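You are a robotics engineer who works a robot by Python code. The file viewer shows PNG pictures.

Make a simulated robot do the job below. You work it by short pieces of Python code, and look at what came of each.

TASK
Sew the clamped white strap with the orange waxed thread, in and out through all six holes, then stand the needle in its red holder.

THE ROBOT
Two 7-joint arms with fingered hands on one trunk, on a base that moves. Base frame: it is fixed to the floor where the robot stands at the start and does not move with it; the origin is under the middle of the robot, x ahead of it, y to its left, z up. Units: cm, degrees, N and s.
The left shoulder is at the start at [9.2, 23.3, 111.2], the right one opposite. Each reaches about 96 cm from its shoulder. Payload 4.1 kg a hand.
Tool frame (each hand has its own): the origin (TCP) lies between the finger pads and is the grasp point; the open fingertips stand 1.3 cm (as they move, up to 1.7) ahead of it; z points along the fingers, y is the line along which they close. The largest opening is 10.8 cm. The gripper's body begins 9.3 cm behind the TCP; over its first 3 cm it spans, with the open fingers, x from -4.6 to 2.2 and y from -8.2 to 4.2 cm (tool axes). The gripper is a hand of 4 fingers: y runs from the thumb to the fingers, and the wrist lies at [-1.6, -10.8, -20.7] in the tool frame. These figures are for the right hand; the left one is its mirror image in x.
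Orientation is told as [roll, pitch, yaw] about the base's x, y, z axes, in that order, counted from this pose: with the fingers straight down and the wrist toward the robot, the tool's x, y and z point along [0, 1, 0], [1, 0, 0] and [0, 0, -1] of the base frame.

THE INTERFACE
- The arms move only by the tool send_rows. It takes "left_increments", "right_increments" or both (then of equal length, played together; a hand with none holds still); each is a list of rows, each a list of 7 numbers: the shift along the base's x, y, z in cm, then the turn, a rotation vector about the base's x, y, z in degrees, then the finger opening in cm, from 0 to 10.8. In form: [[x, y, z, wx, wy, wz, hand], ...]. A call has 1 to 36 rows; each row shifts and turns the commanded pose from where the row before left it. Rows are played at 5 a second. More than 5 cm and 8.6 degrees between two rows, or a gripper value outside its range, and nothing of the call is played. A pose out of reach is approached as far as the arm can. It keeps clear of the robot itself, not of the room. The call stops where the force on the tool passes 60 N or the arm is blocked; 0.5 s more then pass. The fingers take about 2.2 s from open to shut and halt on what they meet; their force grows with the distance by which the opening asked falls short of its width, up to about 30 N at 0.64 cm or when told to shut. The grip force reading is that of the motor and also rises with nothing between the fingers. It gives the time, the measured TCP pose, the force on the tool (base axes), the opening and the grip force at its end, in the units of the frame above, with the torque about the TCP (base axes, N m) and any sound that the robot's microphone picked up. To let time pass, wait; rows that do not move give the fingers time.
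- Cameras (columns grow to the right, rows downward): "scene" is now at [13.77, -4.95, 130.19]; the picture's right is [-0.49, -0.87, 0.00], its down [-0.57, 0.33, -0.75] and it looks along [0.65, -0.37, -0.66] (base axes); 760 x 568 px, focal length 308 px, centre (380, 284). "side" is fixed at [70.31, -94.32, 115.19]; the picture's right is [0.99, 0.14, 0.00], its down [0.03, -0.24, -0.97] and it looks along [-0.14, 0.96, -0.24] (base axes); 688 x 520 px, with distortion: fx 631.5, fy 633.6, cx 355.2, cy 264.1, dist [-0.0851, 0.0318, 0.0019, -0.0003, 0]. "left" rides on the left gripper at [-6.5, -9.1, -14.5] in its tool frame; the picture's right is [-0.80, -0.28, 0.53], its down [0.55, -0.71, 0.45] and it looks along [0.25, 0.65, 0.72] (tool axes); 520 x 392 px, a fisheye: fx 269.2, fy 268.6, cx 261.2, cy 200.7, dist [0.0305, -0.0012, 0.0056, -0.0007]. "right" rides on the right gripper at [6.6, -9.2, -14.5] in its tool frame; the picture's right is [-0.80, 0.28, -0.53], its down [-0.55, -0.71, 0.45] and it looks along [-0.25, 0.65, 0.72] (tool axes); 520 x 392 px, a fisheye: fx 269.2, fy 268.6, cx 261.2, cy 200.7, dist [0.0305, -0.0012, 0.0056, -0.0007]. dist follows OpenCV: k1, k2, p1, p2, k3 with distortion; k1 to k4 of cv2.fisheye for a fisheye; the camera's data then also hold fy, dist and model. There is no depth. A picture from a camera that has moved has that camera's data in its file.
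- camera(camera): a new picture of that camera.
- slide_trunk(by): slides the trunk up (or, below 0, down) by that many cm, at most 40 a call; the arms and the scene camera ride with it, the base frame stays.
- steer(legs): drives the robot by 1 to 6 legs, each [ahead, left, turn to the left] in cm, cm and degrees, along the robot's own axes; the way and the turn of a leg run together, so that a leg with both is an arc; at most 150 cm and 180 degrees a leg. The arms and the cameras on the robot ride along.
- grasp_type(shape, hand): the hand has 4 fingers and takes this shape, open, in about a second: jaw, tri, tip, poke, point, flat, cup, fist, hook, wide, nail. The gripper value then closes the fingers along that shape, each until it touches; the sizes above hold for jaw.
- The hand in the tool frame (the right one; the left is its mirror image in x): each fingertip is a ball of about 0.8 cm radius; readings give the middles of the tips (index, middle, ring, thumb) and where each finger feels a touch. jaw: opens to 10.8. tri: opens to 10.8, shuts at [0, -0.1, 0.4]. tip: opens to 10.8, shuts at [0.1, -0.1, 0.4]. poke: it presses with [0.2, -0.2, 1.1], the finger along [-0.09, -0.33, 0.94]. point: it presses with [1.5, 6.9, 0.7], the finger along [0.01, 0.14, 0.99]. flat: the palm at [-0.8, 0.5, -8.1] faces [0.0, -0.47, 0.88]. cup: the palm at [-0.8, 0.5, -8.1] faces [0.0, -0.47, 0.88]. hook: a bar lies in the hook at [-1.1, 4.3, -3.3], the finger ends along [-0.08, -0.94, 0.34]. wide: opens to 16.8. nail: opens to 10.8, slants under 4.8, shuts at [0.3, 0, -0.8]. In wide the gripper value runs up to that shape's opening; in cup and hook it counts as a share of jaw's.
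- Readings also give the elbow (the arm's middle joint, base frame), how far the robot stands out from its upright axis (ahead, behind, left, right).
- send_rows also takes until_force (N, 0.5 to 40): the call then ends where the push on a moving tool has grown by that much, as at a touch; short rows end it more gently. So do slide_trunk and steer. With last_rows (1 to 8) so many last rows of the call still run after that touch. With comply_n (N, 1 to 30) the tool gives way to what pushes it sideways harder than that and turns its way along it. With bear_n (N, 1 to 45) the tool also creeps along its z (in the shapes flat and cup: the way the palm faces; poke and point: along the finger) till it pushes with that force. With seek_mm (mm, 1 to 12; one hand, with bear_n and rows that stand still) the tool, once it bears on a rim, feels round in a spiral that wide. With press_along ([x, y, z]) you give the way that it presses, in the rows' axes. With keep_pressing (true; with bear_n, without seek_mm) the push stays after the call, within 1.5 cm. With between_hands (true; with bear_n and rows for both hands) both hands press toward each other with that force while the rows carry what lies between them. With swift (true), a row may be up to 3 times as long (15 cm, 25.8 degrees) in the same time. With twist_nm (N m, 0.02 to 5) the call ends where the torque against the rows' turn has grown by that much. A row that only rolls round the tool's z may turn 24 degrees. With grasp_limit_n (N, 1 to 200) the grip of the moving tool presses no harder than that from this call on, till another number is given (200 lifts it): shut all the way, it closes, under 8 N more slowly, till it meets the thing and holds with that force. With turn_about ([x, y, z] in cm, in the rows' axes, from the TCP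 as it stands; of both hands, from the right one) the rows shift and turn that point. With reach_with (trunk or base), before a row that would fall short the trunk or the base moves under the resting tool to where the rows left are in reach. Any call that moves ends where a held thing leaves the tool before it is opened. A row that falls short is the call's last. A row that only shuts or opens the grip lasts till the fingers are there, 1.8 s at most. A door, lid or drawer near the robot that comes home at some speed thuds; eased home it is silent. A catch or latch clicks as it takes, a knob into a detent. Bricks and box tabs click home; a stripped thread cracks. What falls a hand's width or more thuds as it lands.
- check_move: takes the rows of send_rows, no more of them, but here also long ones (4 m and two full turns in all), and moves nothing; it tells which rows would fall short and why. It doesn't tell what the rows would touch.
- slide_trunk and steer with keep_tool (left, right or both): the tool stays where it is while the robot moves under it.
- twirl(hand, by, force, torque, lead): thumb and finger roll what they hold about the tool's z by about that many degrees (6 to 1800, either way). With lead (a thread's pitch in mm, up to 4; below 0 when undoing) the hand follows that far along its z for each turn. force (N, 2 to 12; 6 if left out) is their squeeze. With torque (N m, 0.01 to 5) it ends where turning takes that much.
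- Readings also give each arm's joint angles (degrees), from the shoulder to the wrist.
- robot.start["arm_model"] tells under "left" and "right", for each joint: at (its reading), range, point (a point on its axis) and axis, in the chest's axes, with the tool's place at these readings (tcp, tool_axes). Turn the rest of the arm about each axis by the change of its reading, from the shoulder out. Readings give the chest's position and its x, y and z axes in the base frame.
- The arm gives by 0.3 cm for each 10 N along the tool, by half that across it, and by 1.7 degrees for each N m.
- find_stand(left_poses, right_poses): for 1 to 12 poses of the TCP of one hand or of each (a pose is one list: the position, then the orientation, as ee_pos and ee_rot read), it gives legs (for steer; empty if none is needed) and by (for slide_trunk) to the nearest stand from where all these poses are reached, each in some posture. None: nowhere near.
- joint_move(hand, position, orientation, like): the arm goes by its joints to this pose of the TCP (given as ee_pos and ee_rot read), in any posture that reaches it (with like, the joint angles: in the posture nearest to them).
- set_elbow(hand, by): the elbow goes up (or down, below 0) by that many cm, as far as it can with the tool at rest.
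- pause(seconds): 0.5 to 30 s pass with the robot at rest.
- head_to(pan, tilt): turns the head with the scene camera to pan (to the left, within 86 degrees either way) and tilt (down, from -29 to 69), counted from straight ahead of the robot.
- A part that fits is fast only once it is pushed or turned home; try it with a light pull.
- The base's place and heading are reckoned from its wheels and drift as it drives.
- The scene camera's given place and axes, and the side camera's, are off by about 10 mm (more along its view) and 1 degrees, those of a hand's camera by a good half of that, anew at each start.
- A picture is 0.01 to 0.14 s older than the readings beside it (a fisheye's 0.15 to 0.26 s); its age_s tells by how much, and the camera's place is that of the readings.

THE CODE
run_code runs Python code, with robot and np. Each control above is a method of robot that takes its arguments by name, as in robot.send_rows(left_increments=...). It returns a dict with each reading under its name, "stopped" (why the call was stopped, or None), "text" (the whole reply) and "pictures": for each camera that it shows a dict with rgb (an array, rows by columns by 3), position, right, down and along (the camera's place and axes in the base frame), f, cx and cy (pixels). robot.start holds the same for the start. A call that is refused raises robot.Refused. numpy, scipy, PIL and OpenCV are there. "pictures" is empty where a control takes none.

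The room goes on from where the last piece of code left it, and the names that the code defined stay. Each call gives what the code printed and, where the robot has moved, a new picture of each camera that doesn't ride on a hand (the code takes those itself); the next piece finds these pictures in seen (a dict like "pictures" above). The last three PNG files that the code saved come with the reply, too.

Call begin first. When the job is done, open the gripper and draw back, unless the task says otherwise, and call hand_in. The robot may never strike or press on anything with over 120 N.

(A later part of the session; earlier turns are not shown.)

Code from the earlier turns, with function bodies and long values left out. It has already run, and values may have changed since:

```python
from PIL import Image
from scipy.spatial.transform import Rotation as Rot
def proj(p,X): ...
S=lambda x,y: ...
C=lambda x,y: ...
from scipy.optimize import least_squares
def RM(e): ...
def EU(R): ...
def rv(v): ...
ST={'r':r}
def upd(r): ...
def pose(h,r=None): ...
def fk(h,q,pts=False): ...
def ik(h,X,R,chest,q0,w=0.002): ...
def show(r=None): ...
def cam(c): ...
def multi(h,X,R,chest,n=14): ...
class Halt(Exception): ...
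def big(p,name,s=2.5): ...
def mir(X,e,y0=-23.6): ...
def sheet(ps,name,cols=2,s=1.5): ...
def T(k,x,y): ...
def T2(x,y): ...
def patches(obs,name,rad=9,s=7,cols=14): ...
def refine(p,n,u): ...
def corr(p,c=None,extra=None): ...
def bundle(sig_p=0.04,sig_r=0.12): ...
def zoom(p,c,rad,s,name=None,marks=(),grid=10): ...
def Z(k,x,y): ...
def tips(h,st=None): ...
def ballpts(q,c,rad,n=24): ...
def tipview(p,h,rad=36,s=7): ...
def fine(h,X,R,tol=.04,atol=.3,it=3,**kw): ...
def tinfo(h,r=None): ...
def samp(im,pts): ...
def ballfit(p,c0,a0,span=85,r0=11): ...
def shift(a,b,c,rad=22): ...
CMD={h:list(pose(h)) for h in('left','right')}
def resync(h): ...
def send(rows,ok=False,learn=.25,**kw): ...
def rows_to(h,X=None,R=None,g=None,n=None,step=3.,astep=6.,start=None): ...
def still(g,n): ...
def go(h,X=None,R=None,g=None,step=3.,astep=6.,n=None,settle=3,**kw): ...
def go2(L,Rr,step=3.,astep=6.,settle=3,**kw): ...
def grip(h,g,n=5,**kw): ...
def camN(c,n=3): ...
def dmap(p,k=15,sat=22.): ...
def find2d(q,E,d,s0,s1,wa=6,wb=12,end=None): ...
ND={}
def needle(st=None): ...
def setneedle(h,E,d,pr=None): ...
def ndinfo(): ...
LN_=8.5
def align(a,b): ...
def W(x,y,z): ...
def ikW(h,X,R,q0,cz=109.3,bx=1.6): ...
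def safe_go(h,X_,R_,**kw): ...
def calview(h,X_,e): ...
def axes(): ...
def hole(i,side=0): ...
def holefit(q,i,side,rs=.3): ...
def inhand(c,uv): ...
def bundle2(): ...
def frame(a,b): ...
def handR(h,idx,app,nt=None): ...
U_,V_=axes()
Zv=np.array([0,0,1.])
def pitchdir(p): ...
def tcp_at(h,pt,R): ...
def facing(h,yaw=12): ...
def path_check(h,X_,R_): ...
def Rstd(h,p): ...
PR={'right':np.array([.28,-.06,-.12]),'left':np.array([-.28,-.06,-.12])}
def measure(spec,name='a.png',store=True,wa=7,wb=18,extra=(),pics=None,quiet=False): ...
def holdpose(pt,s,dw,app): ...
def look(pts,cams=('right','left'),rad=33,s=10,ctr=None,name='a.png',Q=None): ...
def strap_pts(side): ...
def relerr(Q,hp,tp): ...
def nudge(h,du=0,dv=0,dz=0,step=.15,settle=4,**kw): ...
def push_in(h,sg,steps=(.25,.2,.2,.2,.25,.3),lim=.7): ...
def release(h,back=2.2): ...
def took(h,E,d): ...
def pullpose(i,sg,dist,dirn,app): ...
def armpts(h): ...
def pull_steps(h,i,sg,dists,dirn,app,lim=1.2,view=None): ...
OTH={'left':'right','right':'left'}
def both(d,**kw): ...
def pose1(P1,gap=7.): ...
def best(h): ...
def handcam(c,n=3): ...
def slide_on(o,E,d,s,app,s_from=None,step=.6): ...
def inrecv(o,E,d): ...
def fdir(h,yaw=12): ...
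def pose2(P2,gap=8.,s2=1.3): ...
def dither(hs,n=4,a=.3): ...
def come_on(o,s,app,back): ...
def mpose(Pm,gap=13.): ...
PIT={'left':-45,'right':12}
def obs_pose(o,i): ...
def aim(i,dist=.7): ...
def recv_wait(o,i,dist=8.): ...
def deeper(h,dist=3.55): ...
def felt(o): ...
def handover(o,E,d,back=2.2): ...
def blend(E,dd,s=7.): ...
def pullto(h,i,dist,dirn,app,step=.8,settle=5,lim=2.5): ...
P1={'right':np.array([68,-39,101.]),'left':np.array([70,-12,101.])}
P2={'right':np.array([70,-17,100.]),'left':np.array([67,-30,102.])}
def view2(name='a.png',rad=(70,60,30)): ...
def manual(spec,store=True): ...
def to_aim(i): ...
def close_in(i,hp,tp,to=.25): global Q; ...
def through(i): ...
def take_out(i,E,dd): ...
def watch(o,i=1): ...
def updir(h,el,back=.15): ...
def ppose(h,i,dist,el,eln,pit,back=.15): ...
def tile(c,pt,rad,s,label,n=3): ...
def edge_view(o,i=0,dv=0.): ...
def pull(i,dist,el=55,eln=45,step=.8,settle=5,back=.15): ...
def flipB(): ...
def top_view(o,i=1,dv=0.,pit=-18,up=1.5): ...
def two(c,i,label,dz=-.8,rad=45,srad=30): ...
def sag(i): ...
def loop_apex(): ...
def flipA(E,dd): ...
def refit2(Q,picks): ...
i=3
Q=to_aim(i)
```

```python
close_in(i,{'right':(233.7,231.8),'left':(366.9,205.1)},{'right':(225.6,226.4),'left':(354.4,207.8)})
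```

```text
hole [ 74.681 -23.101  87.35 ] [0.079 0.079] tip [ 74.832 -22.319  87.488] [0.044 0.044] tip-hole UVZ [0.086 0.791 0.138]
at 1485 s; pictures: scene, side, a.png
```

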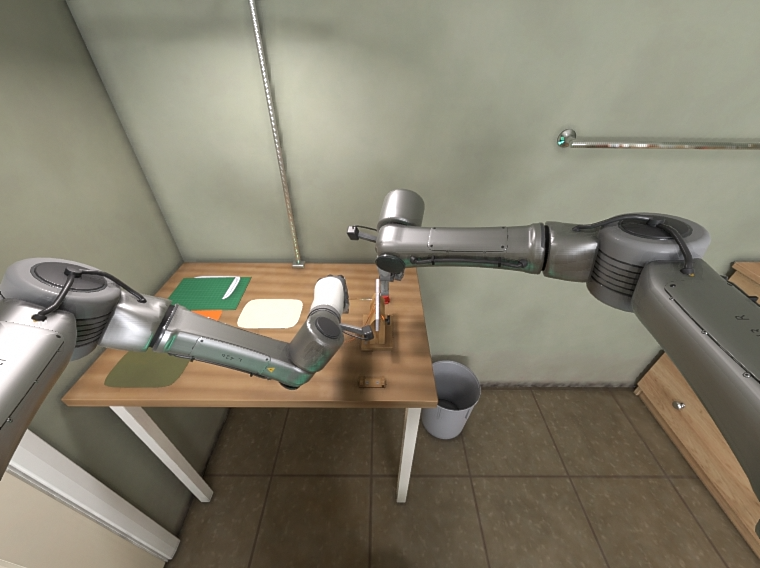

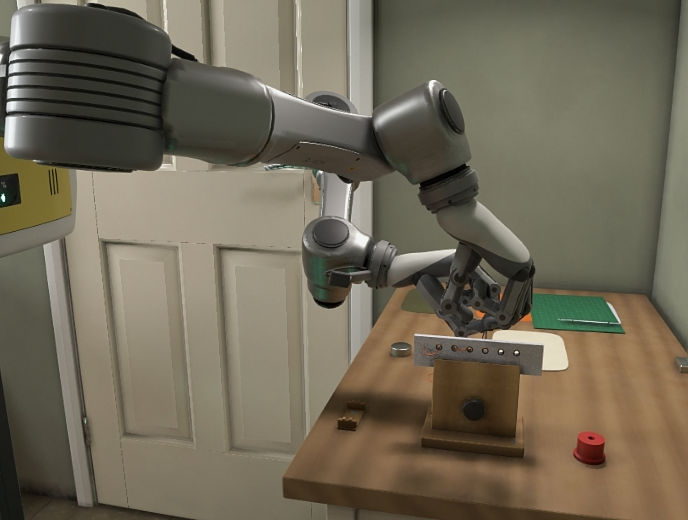

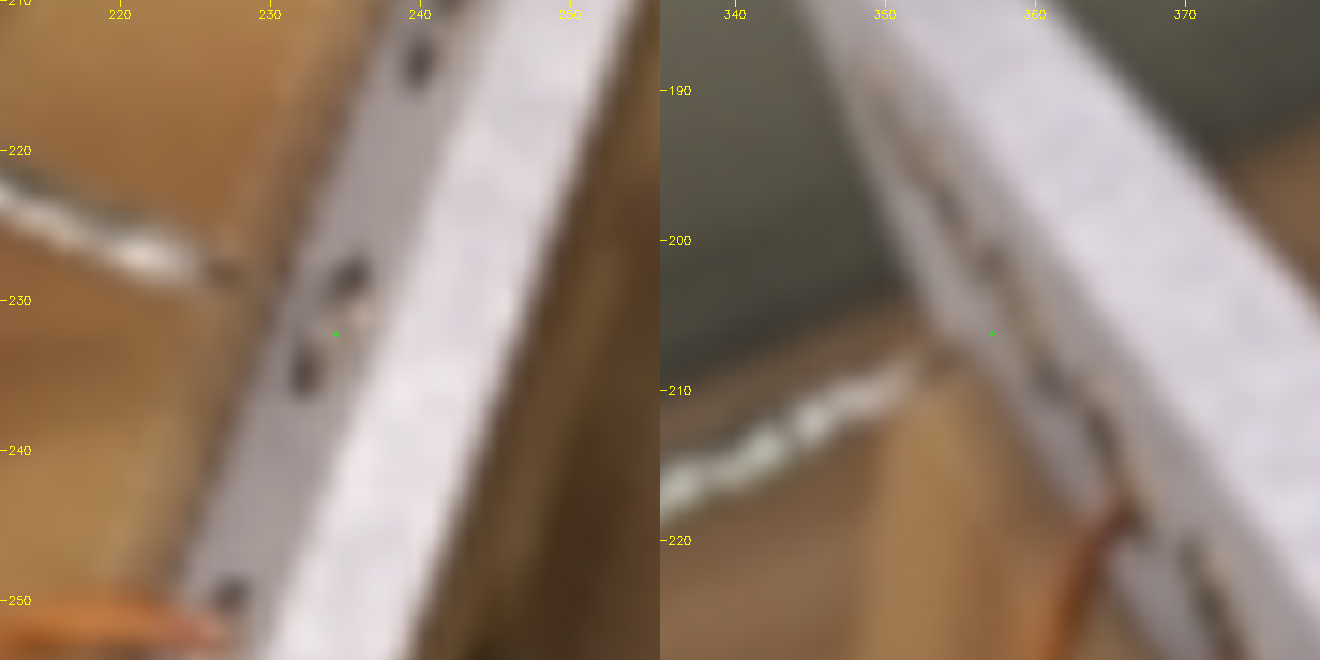

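```python
nudge('left',-.04,0,0,settle=2)
E,dd,ok=through(i)
if ok: Q=take_out(i,E,dd)
```

```text
in 0.25 F UVZ [-0.034 -0.434  0.25 ]
in 0.45 F UVZ [ 0.328  0.037 -0.06 ]
in 0.65 F UVZ [-0.027  0.078  0.02 ]
in 0.85 F UVZ [ 0.195 -0.174 -0.09 ]
in 1.10 F UVZ [ 0.174 -0.277  0.06 ]
in 1.40 F UVZ [-0.177 -0.286  0.3  ]
left [74.96, -20.63, 87.26] gf 8.1 w 0.0 tips [-0.37  0.41 -0.85] [-0.25 -0.61 -0.91] touch [[-0.21, 0.04, -0.37], None, None, [-0.31, -0.09, -0.15]] F [0.17, 0.24, -0.15]
right score 0.39 [168.196 198.382] [214.973 218.496] [214.907 218.468]
left score 0.60 [313.005 225.972] [353.491 208.998] None
res [ 0.042 -0.003 -0.181  0.029 -0.004  0.008 -0.146  0.079  0.001  0.019 -0.01 ]
meas-pred [0.068 0.076 0.02 ] angle 1.2
needle in right frame: s=7.03 [ 0.28  -0.063 -0.343] want [ 0.28 -0.06 -0.35] dir [-0.99   0.096 -0.099]
right [74.39, -26.7, 87.0] gf 8.2 w 0.01 tips [ 0.29  0.59 -0.82] [ 0.31 -0.56 -0.91] touch [[0.09, 0.17, -0.2], None, None, [0.03, 0.02, -0.22]] F [0.17, 0.06, 0.21]
needle in right s=7.06 pinch [ 0.257 -0.06  -0.115] dir [-0.99   0.097 -0.099] slopes y -5.6 z 5.7
right [74.38, -26.7, 87.02] gf 8.1 w 0.01 tips [ 0.29  0.59 -0.82] [ 0.28 -0.49 -0.87] touch [[0.08, 0.21, -0.26], None, None, [0.0, -0.03, -0.23]] F [1.3, -0.2, 0.2]
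right [73.83, -32.95, 87.17] gf 7.7 w 0.01 tips [ 0.29  0.59 -0.82] [ 0.28 -0.49 -0.87] touch [[0.09, 0.16, -0.2], None, None, [0.26, -0.02, -0.08]] F [-0.27, 0.03, 0.08]
at 1519 s; pictures: scene, side, b.png, a.png
```

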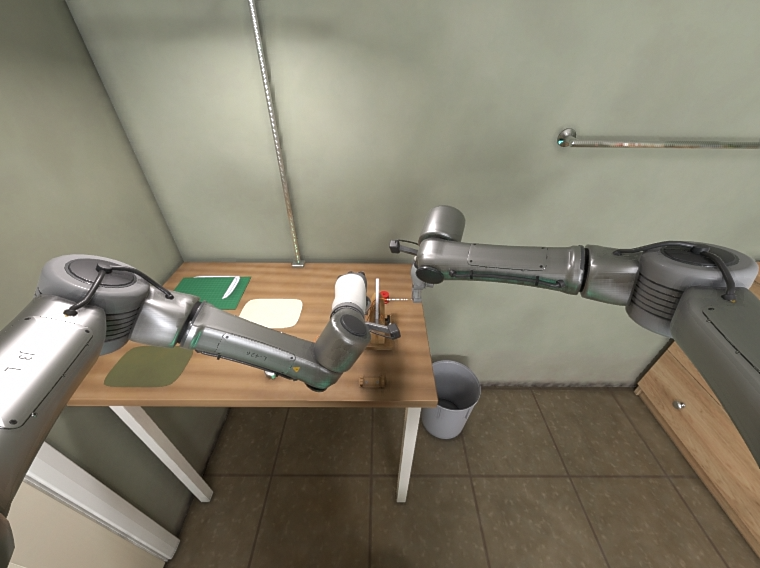

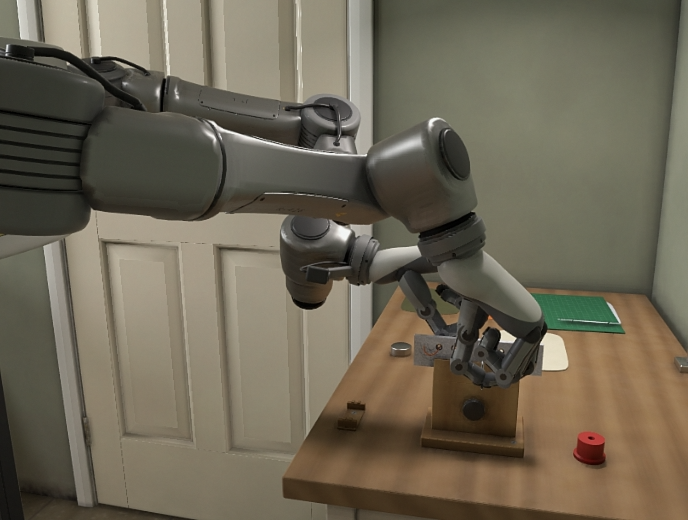

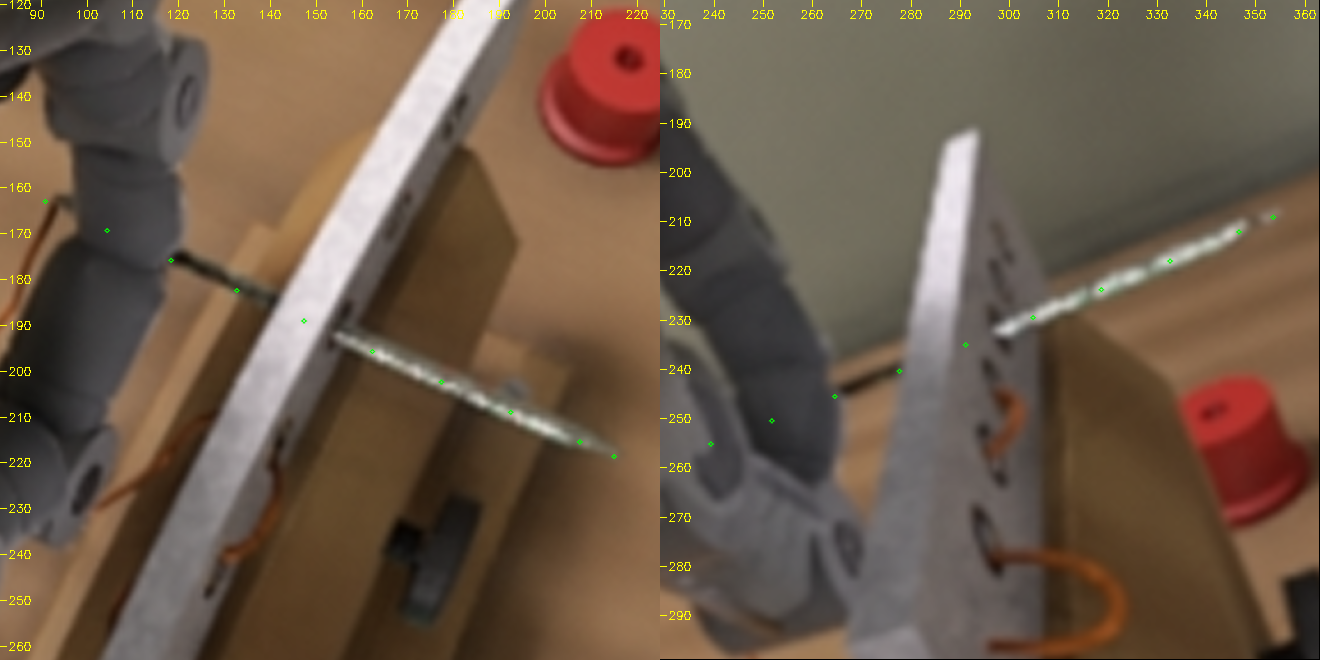

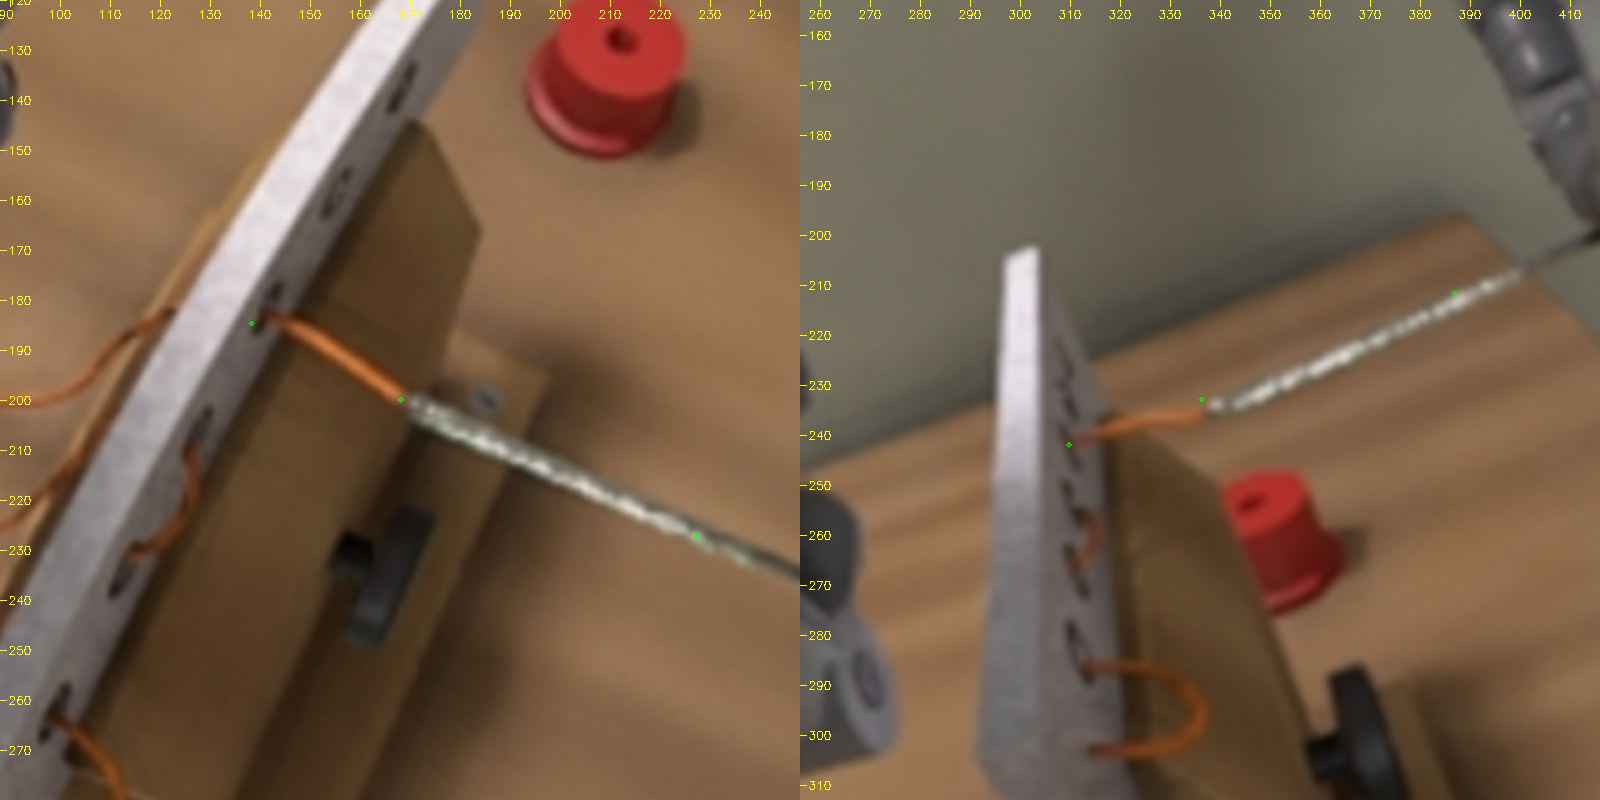

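```python
go('left',CMD['left'][0]+4.5*V_+1*Zv,None,step=1.2,settle=0)
X,R=top_view('left',2,.8,-14,2.5); path_check('left',X,R); go('left',X,R,step=1.2,astep=4)
tl=[]
for dist,el,eln in((10,10,8),(20,35,28),(32,55,45),(42,58,45),(47,58,45),(50,58,45)):
    T_=pull(3,dist,el,eln,step=.8 if dist<45 else .5); print(dist,'T %.2f'%T_)
    if dist>25: tl.append(two('left',1.3,dist,-1.5,70,45))
    if T_>.6: break
sheet(tl,'a.png',4,1); tinfo('right'); print(sag(3))
```

```text
left every row is in reach
10 T 0.05
20 T -0.01
32 T 0.30
42 T -0.19
47 T 0.15
50 T -0.01
right [63.11, -54.08, 134.2] gf 8.4 w 0.01 tips [ 0.31  0.5  -0.76] [ 0.28 -0.49 -0.87] touch [[0.07, 0.1, -0.21], None, None, [0.29, 0.02, -0.11]] F [-0.18, 0.12, 0.04]
(np.float64(15.476490149620625), np.float64(262.3460397867348))
at 1549 s; pictures: scene, side, a.png
```

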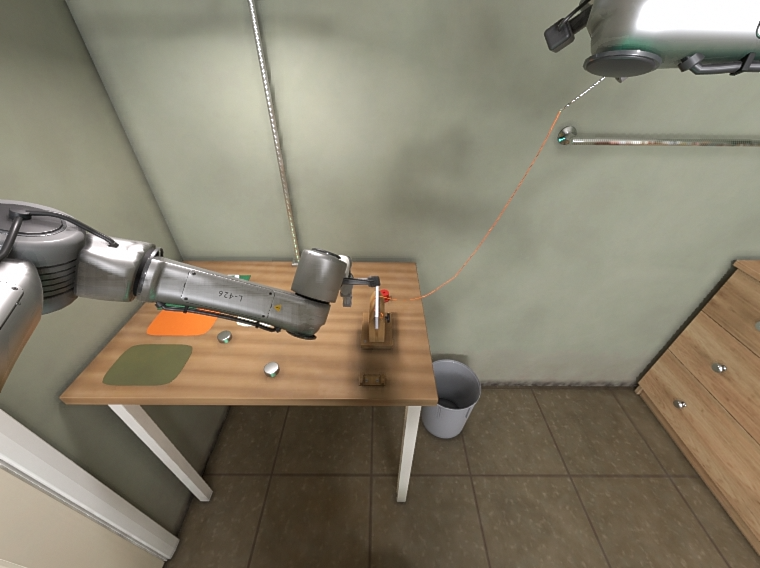

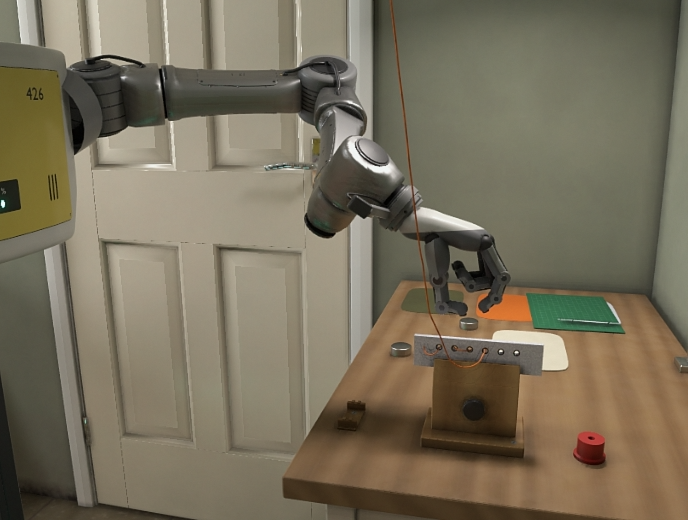

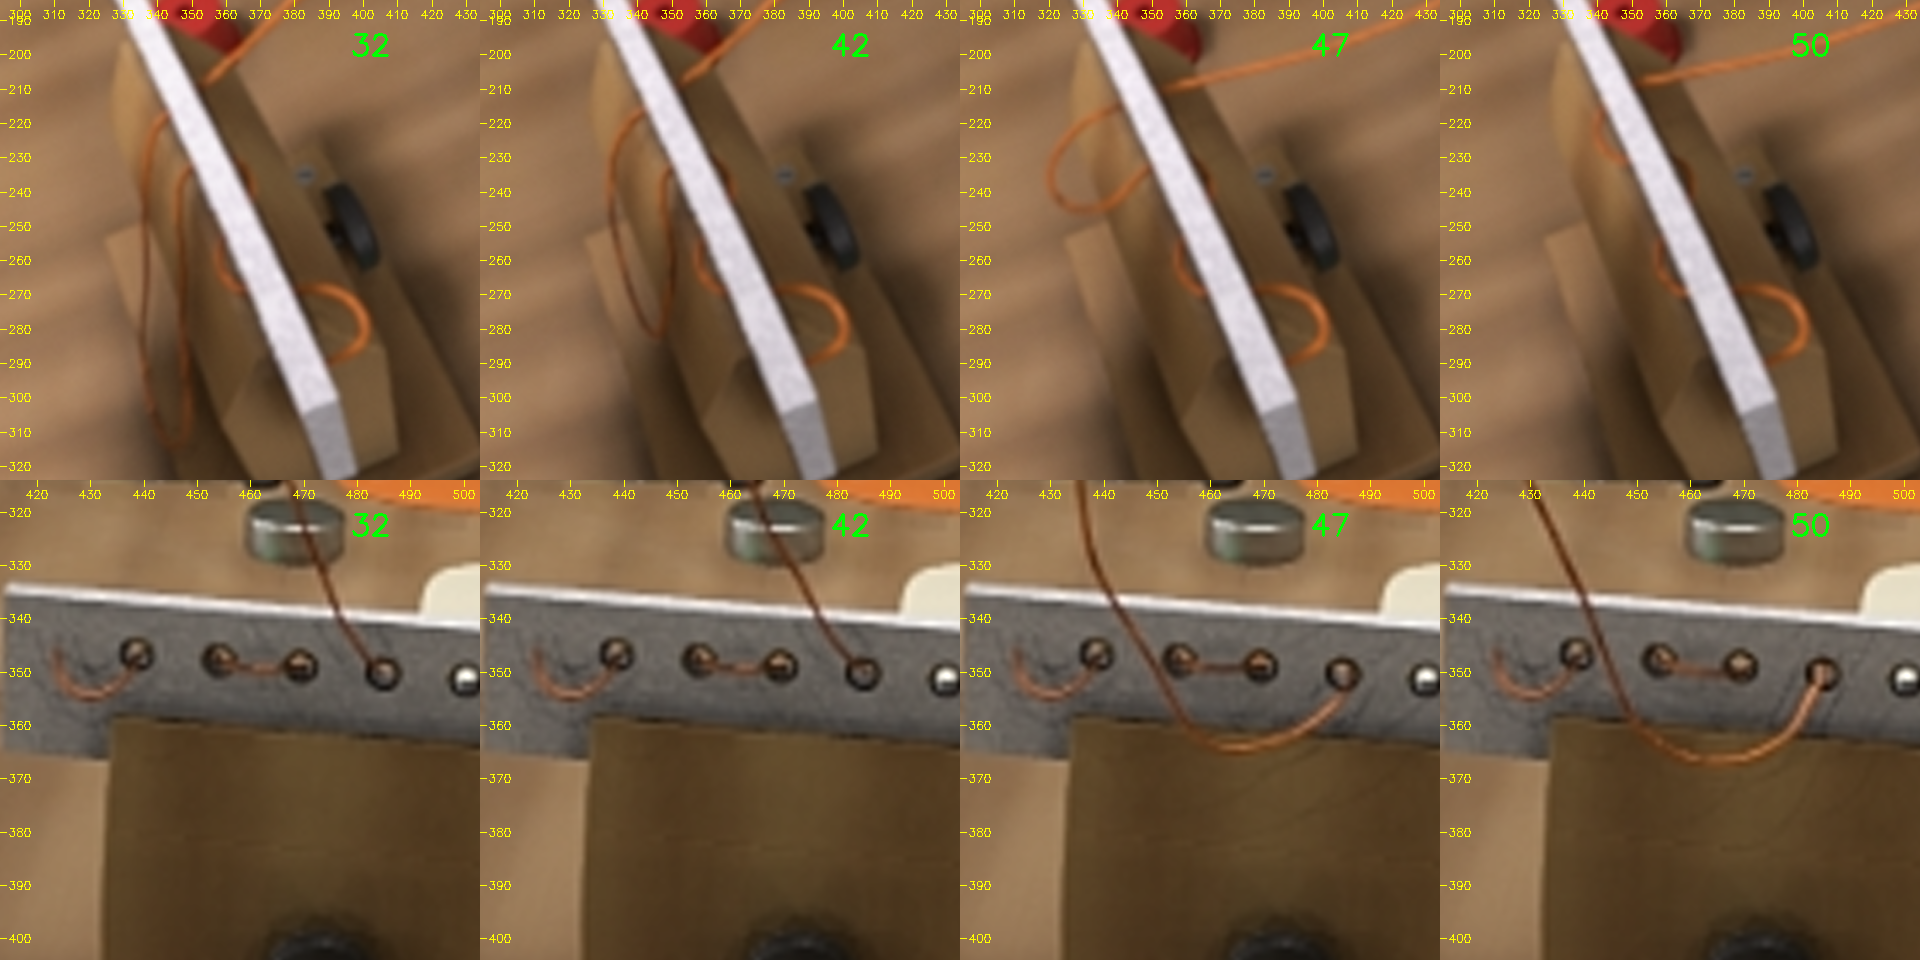

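```python
X,R=holdpose([78,-50,124],7,updir('right',35,-.05),Rot.from_rotvec(-U_*np.radians(35)).apply(pitchdir(-10))); path_check('right',X,R); go('right',X,R,step=.8,astep=3,settle=2)
P1['right']=np.array([77,-39.5,101.]); P2['left']=np.array([76,-31.5,102.])
d=pose1(P1['right']); path_check('right',*d['right']); go('right',*d['right'],step=1.,astep=3,settle=3); t2=two('left',2,'p1',-3,90,70)
Image.fromarray(t2).save('b.png')
go('left',CMD['left'][0]+[-2,0,12],None,step=2,settle=0); path_check('left',*d['left']); go('left',*d['left'],step=1.5,astep=4,settle=5); dither(['left','right'],2); tinfo('right'); show()
E0,d0=needle(); E,dd=measure([('right',5.8,0,'eye'),('left',5.8,0,'eye')],store=False); print('pred',E0,d0,'meas',E,dd); inrecv('right',E,dd)
```

```text
right every row is in reach
right every row is in reach
left every row is in reach
dither left [ 0.033  0.074 -0.068]
dither right [-0.082 -0.005 -0.098]
right [76.93, -39.86, 100.69] gf 8.2 w 0.01 tips [ 0.33  0.54 -0.8 ] [ 0.28 -0.49 -0.87] touch [[0.21, 0.12, -0.14], None, None, [0.2, -0.04, -0.11]] F [-0.05, 0.04, 0.04]
t 1570.2 stopped None
  left [78.23, -29.45, 100.77] [-13.8, -53.7, 5.1] F [0.4, -0.3, 0.3] w 1.25 gf 0.1 nail q [86.3, 29.5, -103.4, 94.2, -9.0, -82.6, 129.6] elb [50.33, 6.64, 115.18]
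  right [76.93, -39.86, 100.69] [4.3, 12.5, -10.7] F [-0.1, 0.6, 0.0] w 0.01 gf 8.2 nail q [85.1, 46.9, -71.1, 85.6, 73.6, -77.4, 66.1] elb [41.91, -61.73, 119.9]
right score 0.49 [251.458 238.892] [170.669 197.645] [170.444 197.531]
left score 0.64 [375.577 195.605] [300.707 239.968] [300.672 239.989]
res [ 0.139 -0.127 -0.882 -0.003  0.003  0.016 -0.361  0.059 -0.068  0.056 -0.013  0.07 ]
pred [ 77.519 -32.506 100.913] [-0.087 -0.996  0.003] meas [ 78.002 -32.56  100.111] [-0.168 -0.979  0.114]
needle in right frame: s=7.08 [ 0.28  -0.16  -0.078] want [ 0.28 -0.06 -0.35] dir [-0.982 -0.009 -0.189]
at 1570 s; pictures: scene, side, b.png, a.png
```

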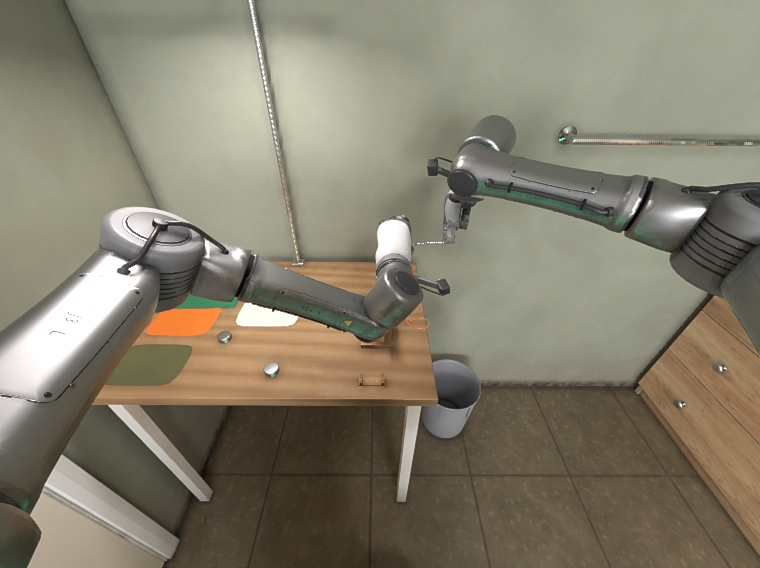

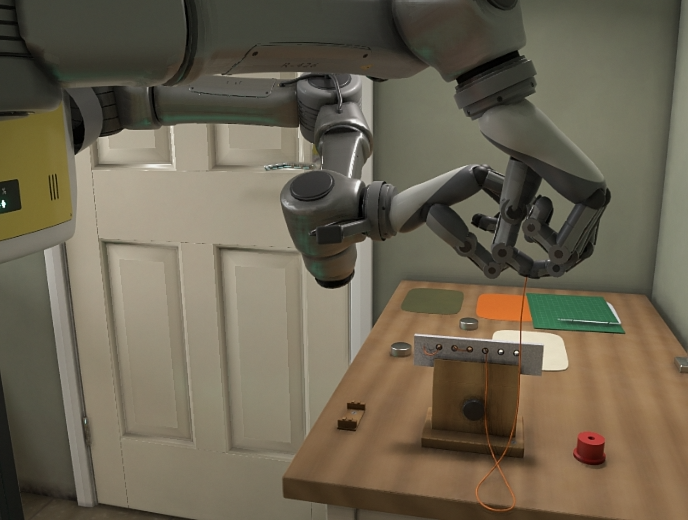

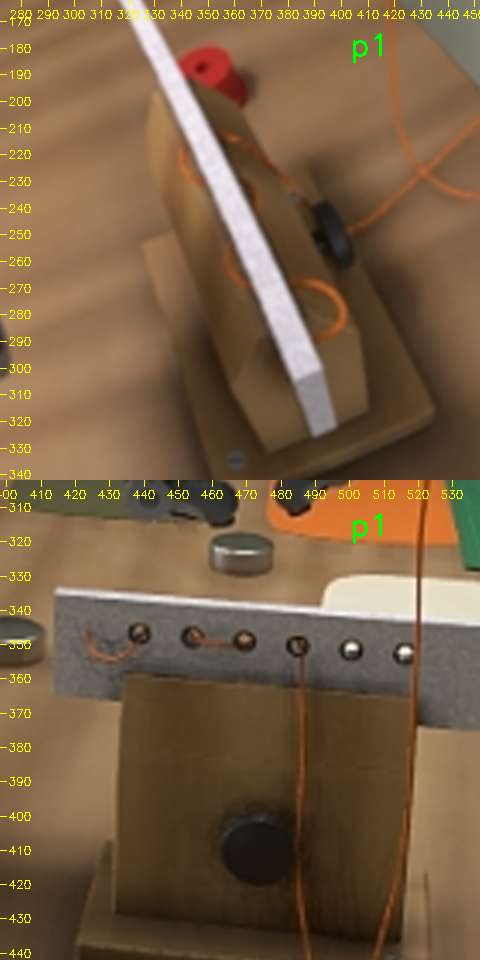

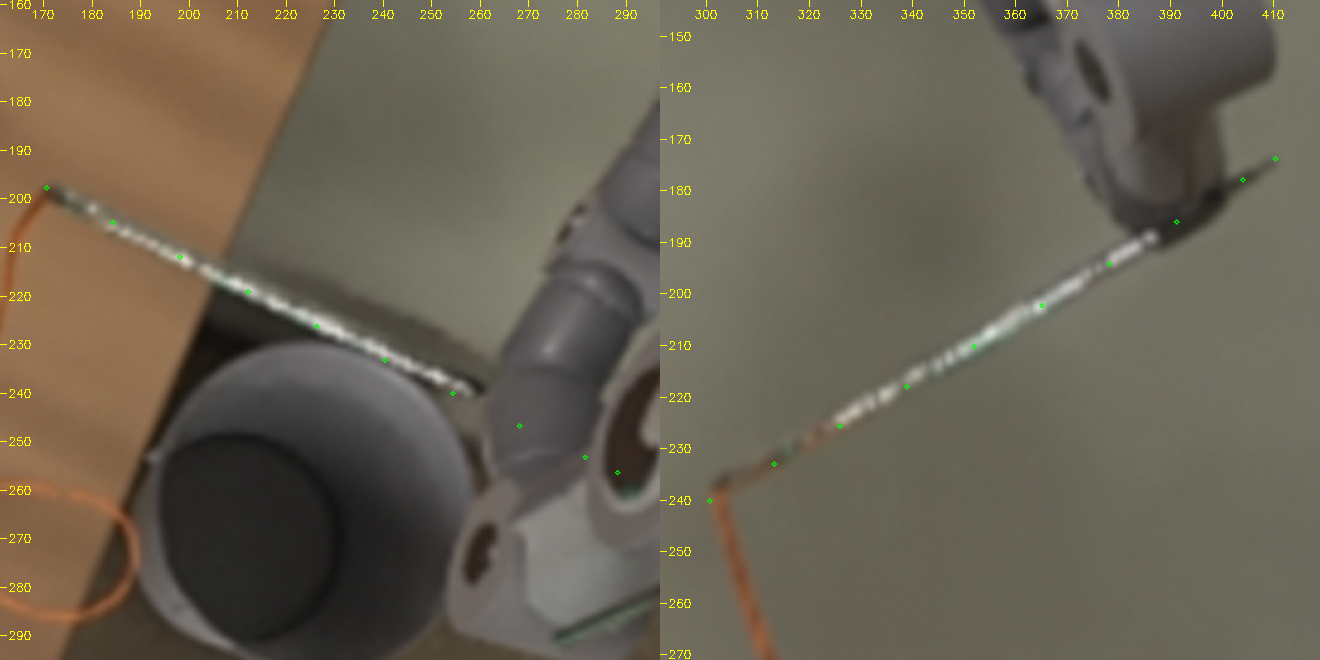

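```python
E,dd=manual([('right',(259,239.7),(172,198.6),(170.5,198),0),('left',(386,189),(303,237.3),(302,237.8),0)])
Q=flipA(E,dd)
```

```text
res [ 0.242  0.024  0.572  0.004 -0.003 -0.001  0.242 -0.072 -0.699 -0.163 -0.019  0.757]
needle in right s=7.03 pinch [ 0.238  0.015 -0.115] dir [-0.983  0.025 -0.182] slopes y -1.4 z 10.5
needle in right s=7.03 pinch [ 0.238  0.015 -0.115] dir [-0.983  0.025 -0.182] slopes y -1.4 z 10.5
needle in left frame: s=4.15 [-0.28  -0.024 -0.345] want [-0.28 -0.06 -0.35] dir [-0.991 -0.096  0.096]
left [77.61, -36.48, 100.41] gf 7.8 w 0.0 tips [-0.34  0.46 -0.82] [-0.2  -0.73 -0.89] touch [[-0.03, -0.04, -0.28], None, None, [0.11, -0.1, -0.11]] F [-0.4, 0.17, 0.41]
needle in left s=4.13 pinch [-0.261 -0.022 -0.117] dir [-0.991 -0.096  0.096] slopes y 5.5 z -5.6
left [77.75, -36.6, 100.43] gf 5.0 w 0.0 tips [-0.39  0.34 -0.86] [-0.2  -0.73 -0.89] touch [[-0.12, -0.01, -0.3], None, None, [-0.22, -0.16, -0.18]] F [0.4, 0.0, -0.8]
left [77.75, -36.61, 100.43] gf 5.4 w 0.0 tips [-0.26  0.4  -0.82] [-0.2  -0.73 -0.89] touch [[-0.22, 0.0, -0.31], None, None, [-0.18, -0.13, -0.08]] F [0.08, -0.01, -0.07]
left score 0.70 [274.187 240.941] [315.062 221.521] [314.983 221.558]
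right score 0.48 [142.844 201.592] [182.584 221.128] None
res [ 0.311  0.038  0.676  0.023 -0.045  0.009 -0.247  0.073  0.002  0.354 -0.099]
needle in left s=4.17 pinch [-0.251 -0.041 -0.035] dir [-0.992 -0.078  0.098] slopes y 4.5 z -5.6
left every row is in reach
right every row is in reach
dither left [-0.125  0.038 -0.006]
dither right [ 0.085 -0.063 -0.183]
left [75.81, -31.65, 101.7] gf 5.1 w 0.0 tips [-0.26  0.4  -0.82] [-0.31 -0.6  -0.87] touch [[-0.25, -0.02, -0.2], None, None, [-0.16, -0.15, -0.15]] F [-0.19, 0.17, -0.07]
at 1594 s; pictures: scene, side, b.png, a.png
```

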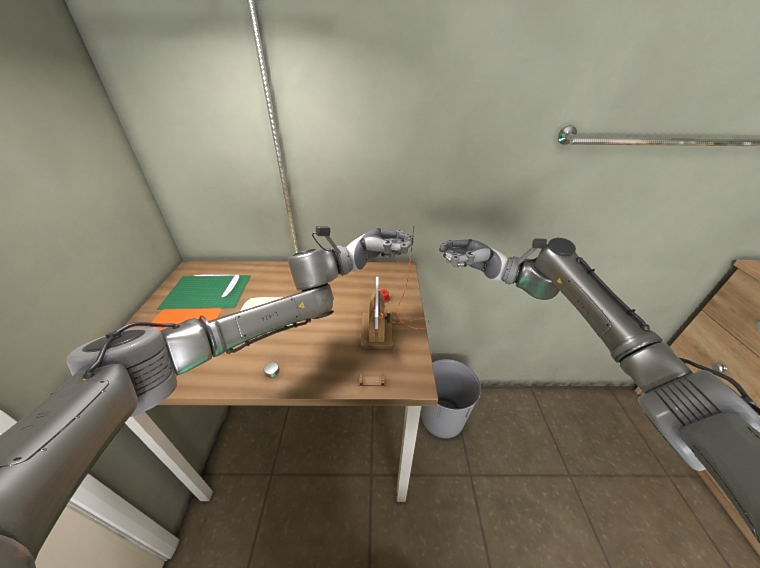

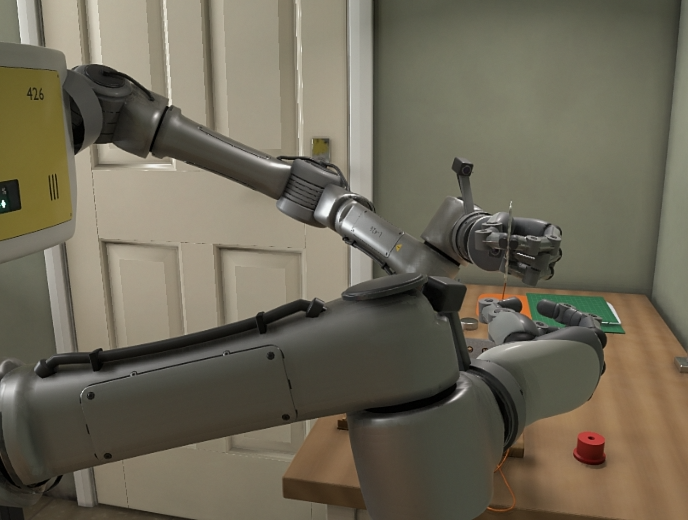

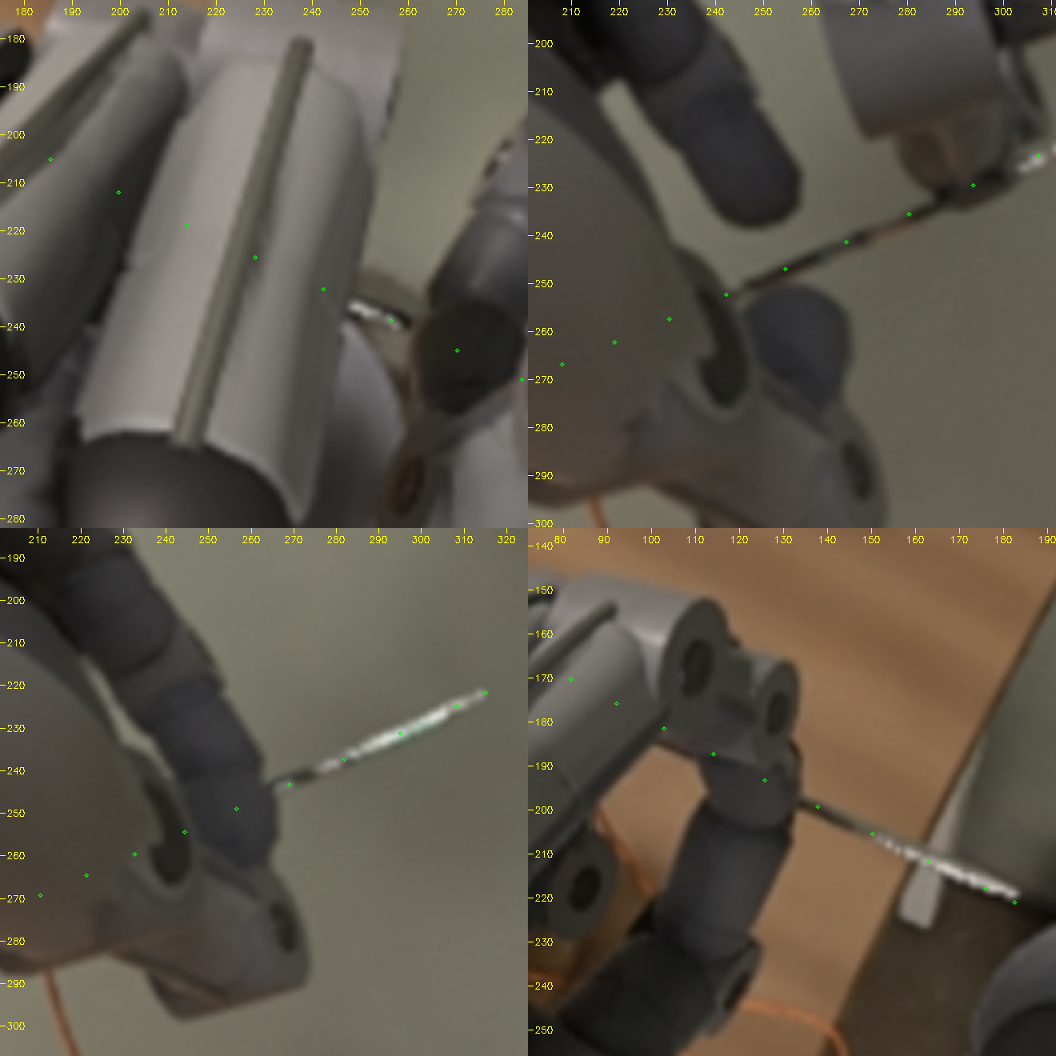

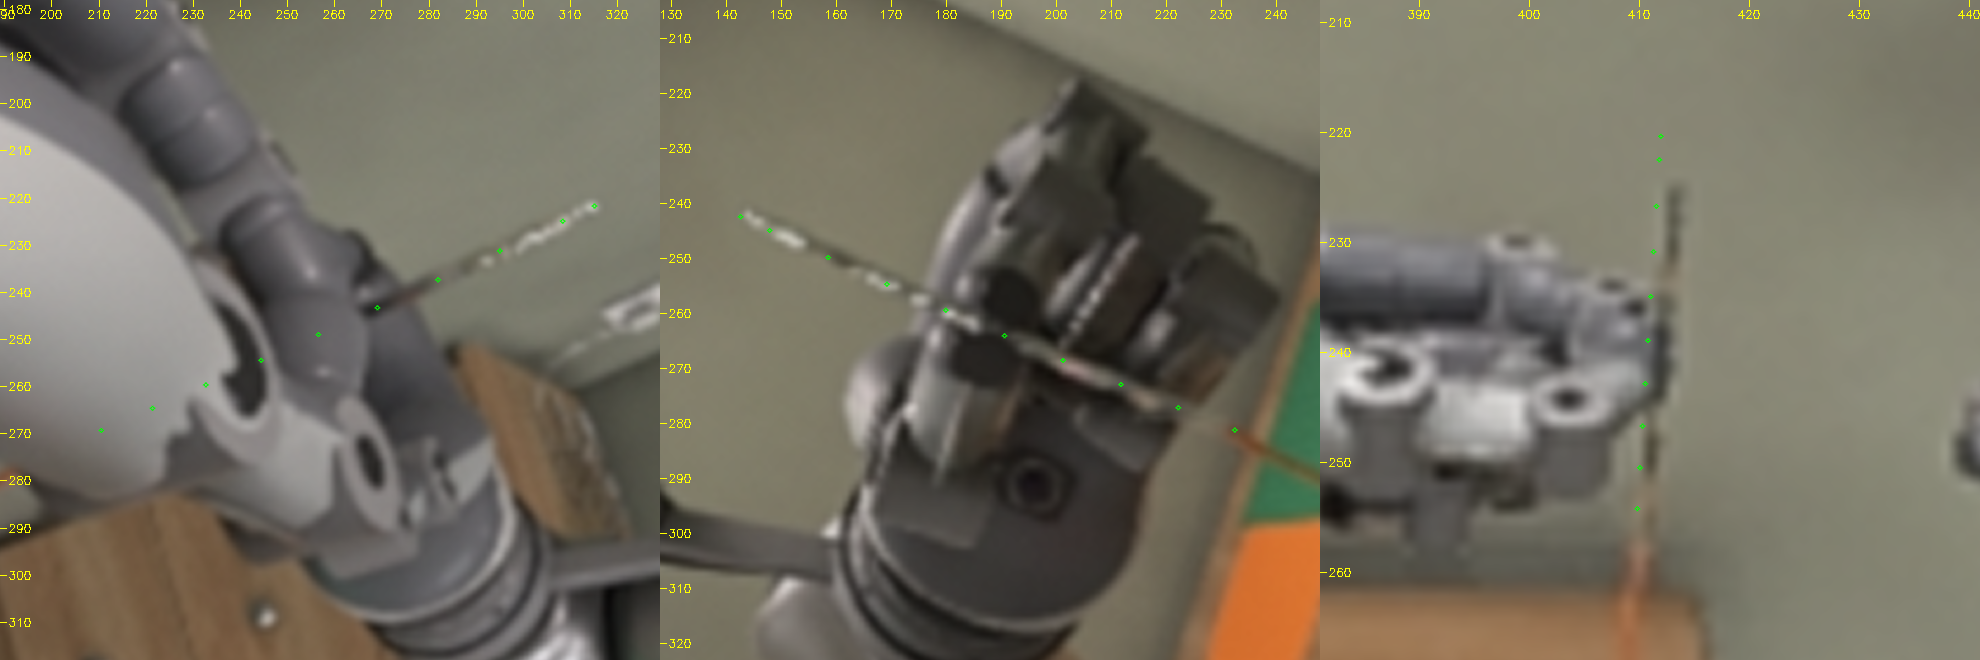

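```python
refit2(Q,{'left':((315.5,221.5),(267,244)),'right':((143,241.8),(231,282.3)),'scene':((413.3,225),(410.3,257))})
MP={'left':([66,-3.5,99],[65,-3.5,93]),'right':([76,-35.5,101],[76,-35,97])}
def flipB():
    h=ND['h']; o=OTH[h]; s=np.dot(PR[h]-ND['E'],ND['d']); s2=min(1.35,s-2.75)
    come_on(o,s2,fdir(o),2.5); dither(['left','right'],2)
    come_on(o,s2,fdir(o),0); E,dd=needle(); inrecv(o,E,dd); tinfo(h)
    view2('b.png'); handover(o,E,dd,back=5)
    a,b=MP[o]; d=mpose(a)
    for k in d: path_check(k,*d[k])
    both(d,step=1.5,astep=4,settle=0); both(mpose(b),step=1.5,astep=4,settle=5)
    z=ST['r']['right_elbow'][2]
    if z>123: upd(robot.set_elbow(hand='right',by=-(z-116)))
    dither(['left','right'],2); tinfo(o)
    return measure([(o,2.6,8.5,'tip'),(h,2.6,8.5,'tip')])
E,dd=flipB(); show()
```

```text
res [-0.593  0.262 -0.545  0.258  0.115 -0.304  0.314 -0.025  0.28  -0.302  0.319] off [ 0.023 -0.03   1.595]
needle in left s=4.16 pinch [-0.247 -0.088 -0.108] dir [-0.99  -0.056  0.128] slopes y 3.2 z -7.4
dither left [-0.072 -0.055  0.061]
dither right [-0.026  0.07   0.04 ]
needle in right frame: s=1.37 [ 0.28  -0.073 -0.349] want [ 0.28 -0.06 -0.35] dir [ 0.99  -0.098  0.1  ]
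left [75.79, -31.51, 101.69] gf 5.3 w 0.0 tips [-0.4   0.38 -0.87] [-0.2  -0.76 -0.86] touch [[-0.19, -0.05, -0.29], None, None, [-0.26, -0.09, -0.1]] F [-0.03, -0.04, -0.24]
right [75.78, -30.91, 98.81] gf 5.4 w 0.01 tips [ 0.25  0.74 -0.8 ] [ 0.27 -0.48 -0.86] touch [[0.1, 0.13, -0.21], None, None, [0.21, 0.01, -0.16]] F [-0.13, -0.32, -0.03]
needle in right s=1.35 pinch [ 0.256 -0.071 -0.122] dir [ 0.99  -0.098  0.1  ] slopes y -5.7 z 5.7
right [75.79, -30.86, 98.81] gf 5.1 w 0.01 tips [ 0.31  0.62 -0.77] [ 0.27 -0.48 -0.86] touch [[0.26, 0.1, -0.21], None, None, [0.36, 0.01, -0.09]] F [0.4, 0.0, -0.8]
right every row is in reach
left every row is in reach
dither left [-0.101  0.065  0.022]
dither right [0.076 0.115 0.096]
right [76.05, -35.07, 96.94] gf 5.1 w 0.01 tips [ 0.26  0.55 -0.8 ] [ 0.29 -0.44 -0.87] touch [[0.09, 0.23, -0.17], None, None, [0.38, 0.06, -0.16]] F [-0.3, 0.14, -0.01]
right score 0.65 [251.971 235.291] [169.737 192.135] [169.52  192.021]
left score 0.62 [410.871 172.349] [333.527 212.067] [333.688 211.984]
res [-0.372  0.013 -0.627  0.005 -0.001 -0.006 -0.423  0.076 -0.138  0.311 -0.049  0.147]
needle in right s=1.21 pinch [ 0.245  0.026 -0.107] dir [ 0.99  -0.002  0.143] slopes y -0.1 z 8.2
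t 1618.6 stopped None
  left [77.14, -21.81, 96.66] [-8.3, -27.2, 1.5] F [0.2, -0.1, 0.3] w 1.32 gf 0.2 nail q [101.2, 40.1, -116.6, 105.2, 19.7, -63.0, 132.9] elb [48.58, 10.95, 126.38]
  right [76.05, -35.07, 96.94] [3.7, 18.4, -10.8] F [0.2, -0.4, 0.4] w 0.01 gf 5.1 nail q [91.2, 42.0, -83.1, 81.6, 83.0, -72.3, 68.8] elb [43.68, -57.85, 121.93]
at 1619 s; pictures: scene, side, b.png, a.png
```

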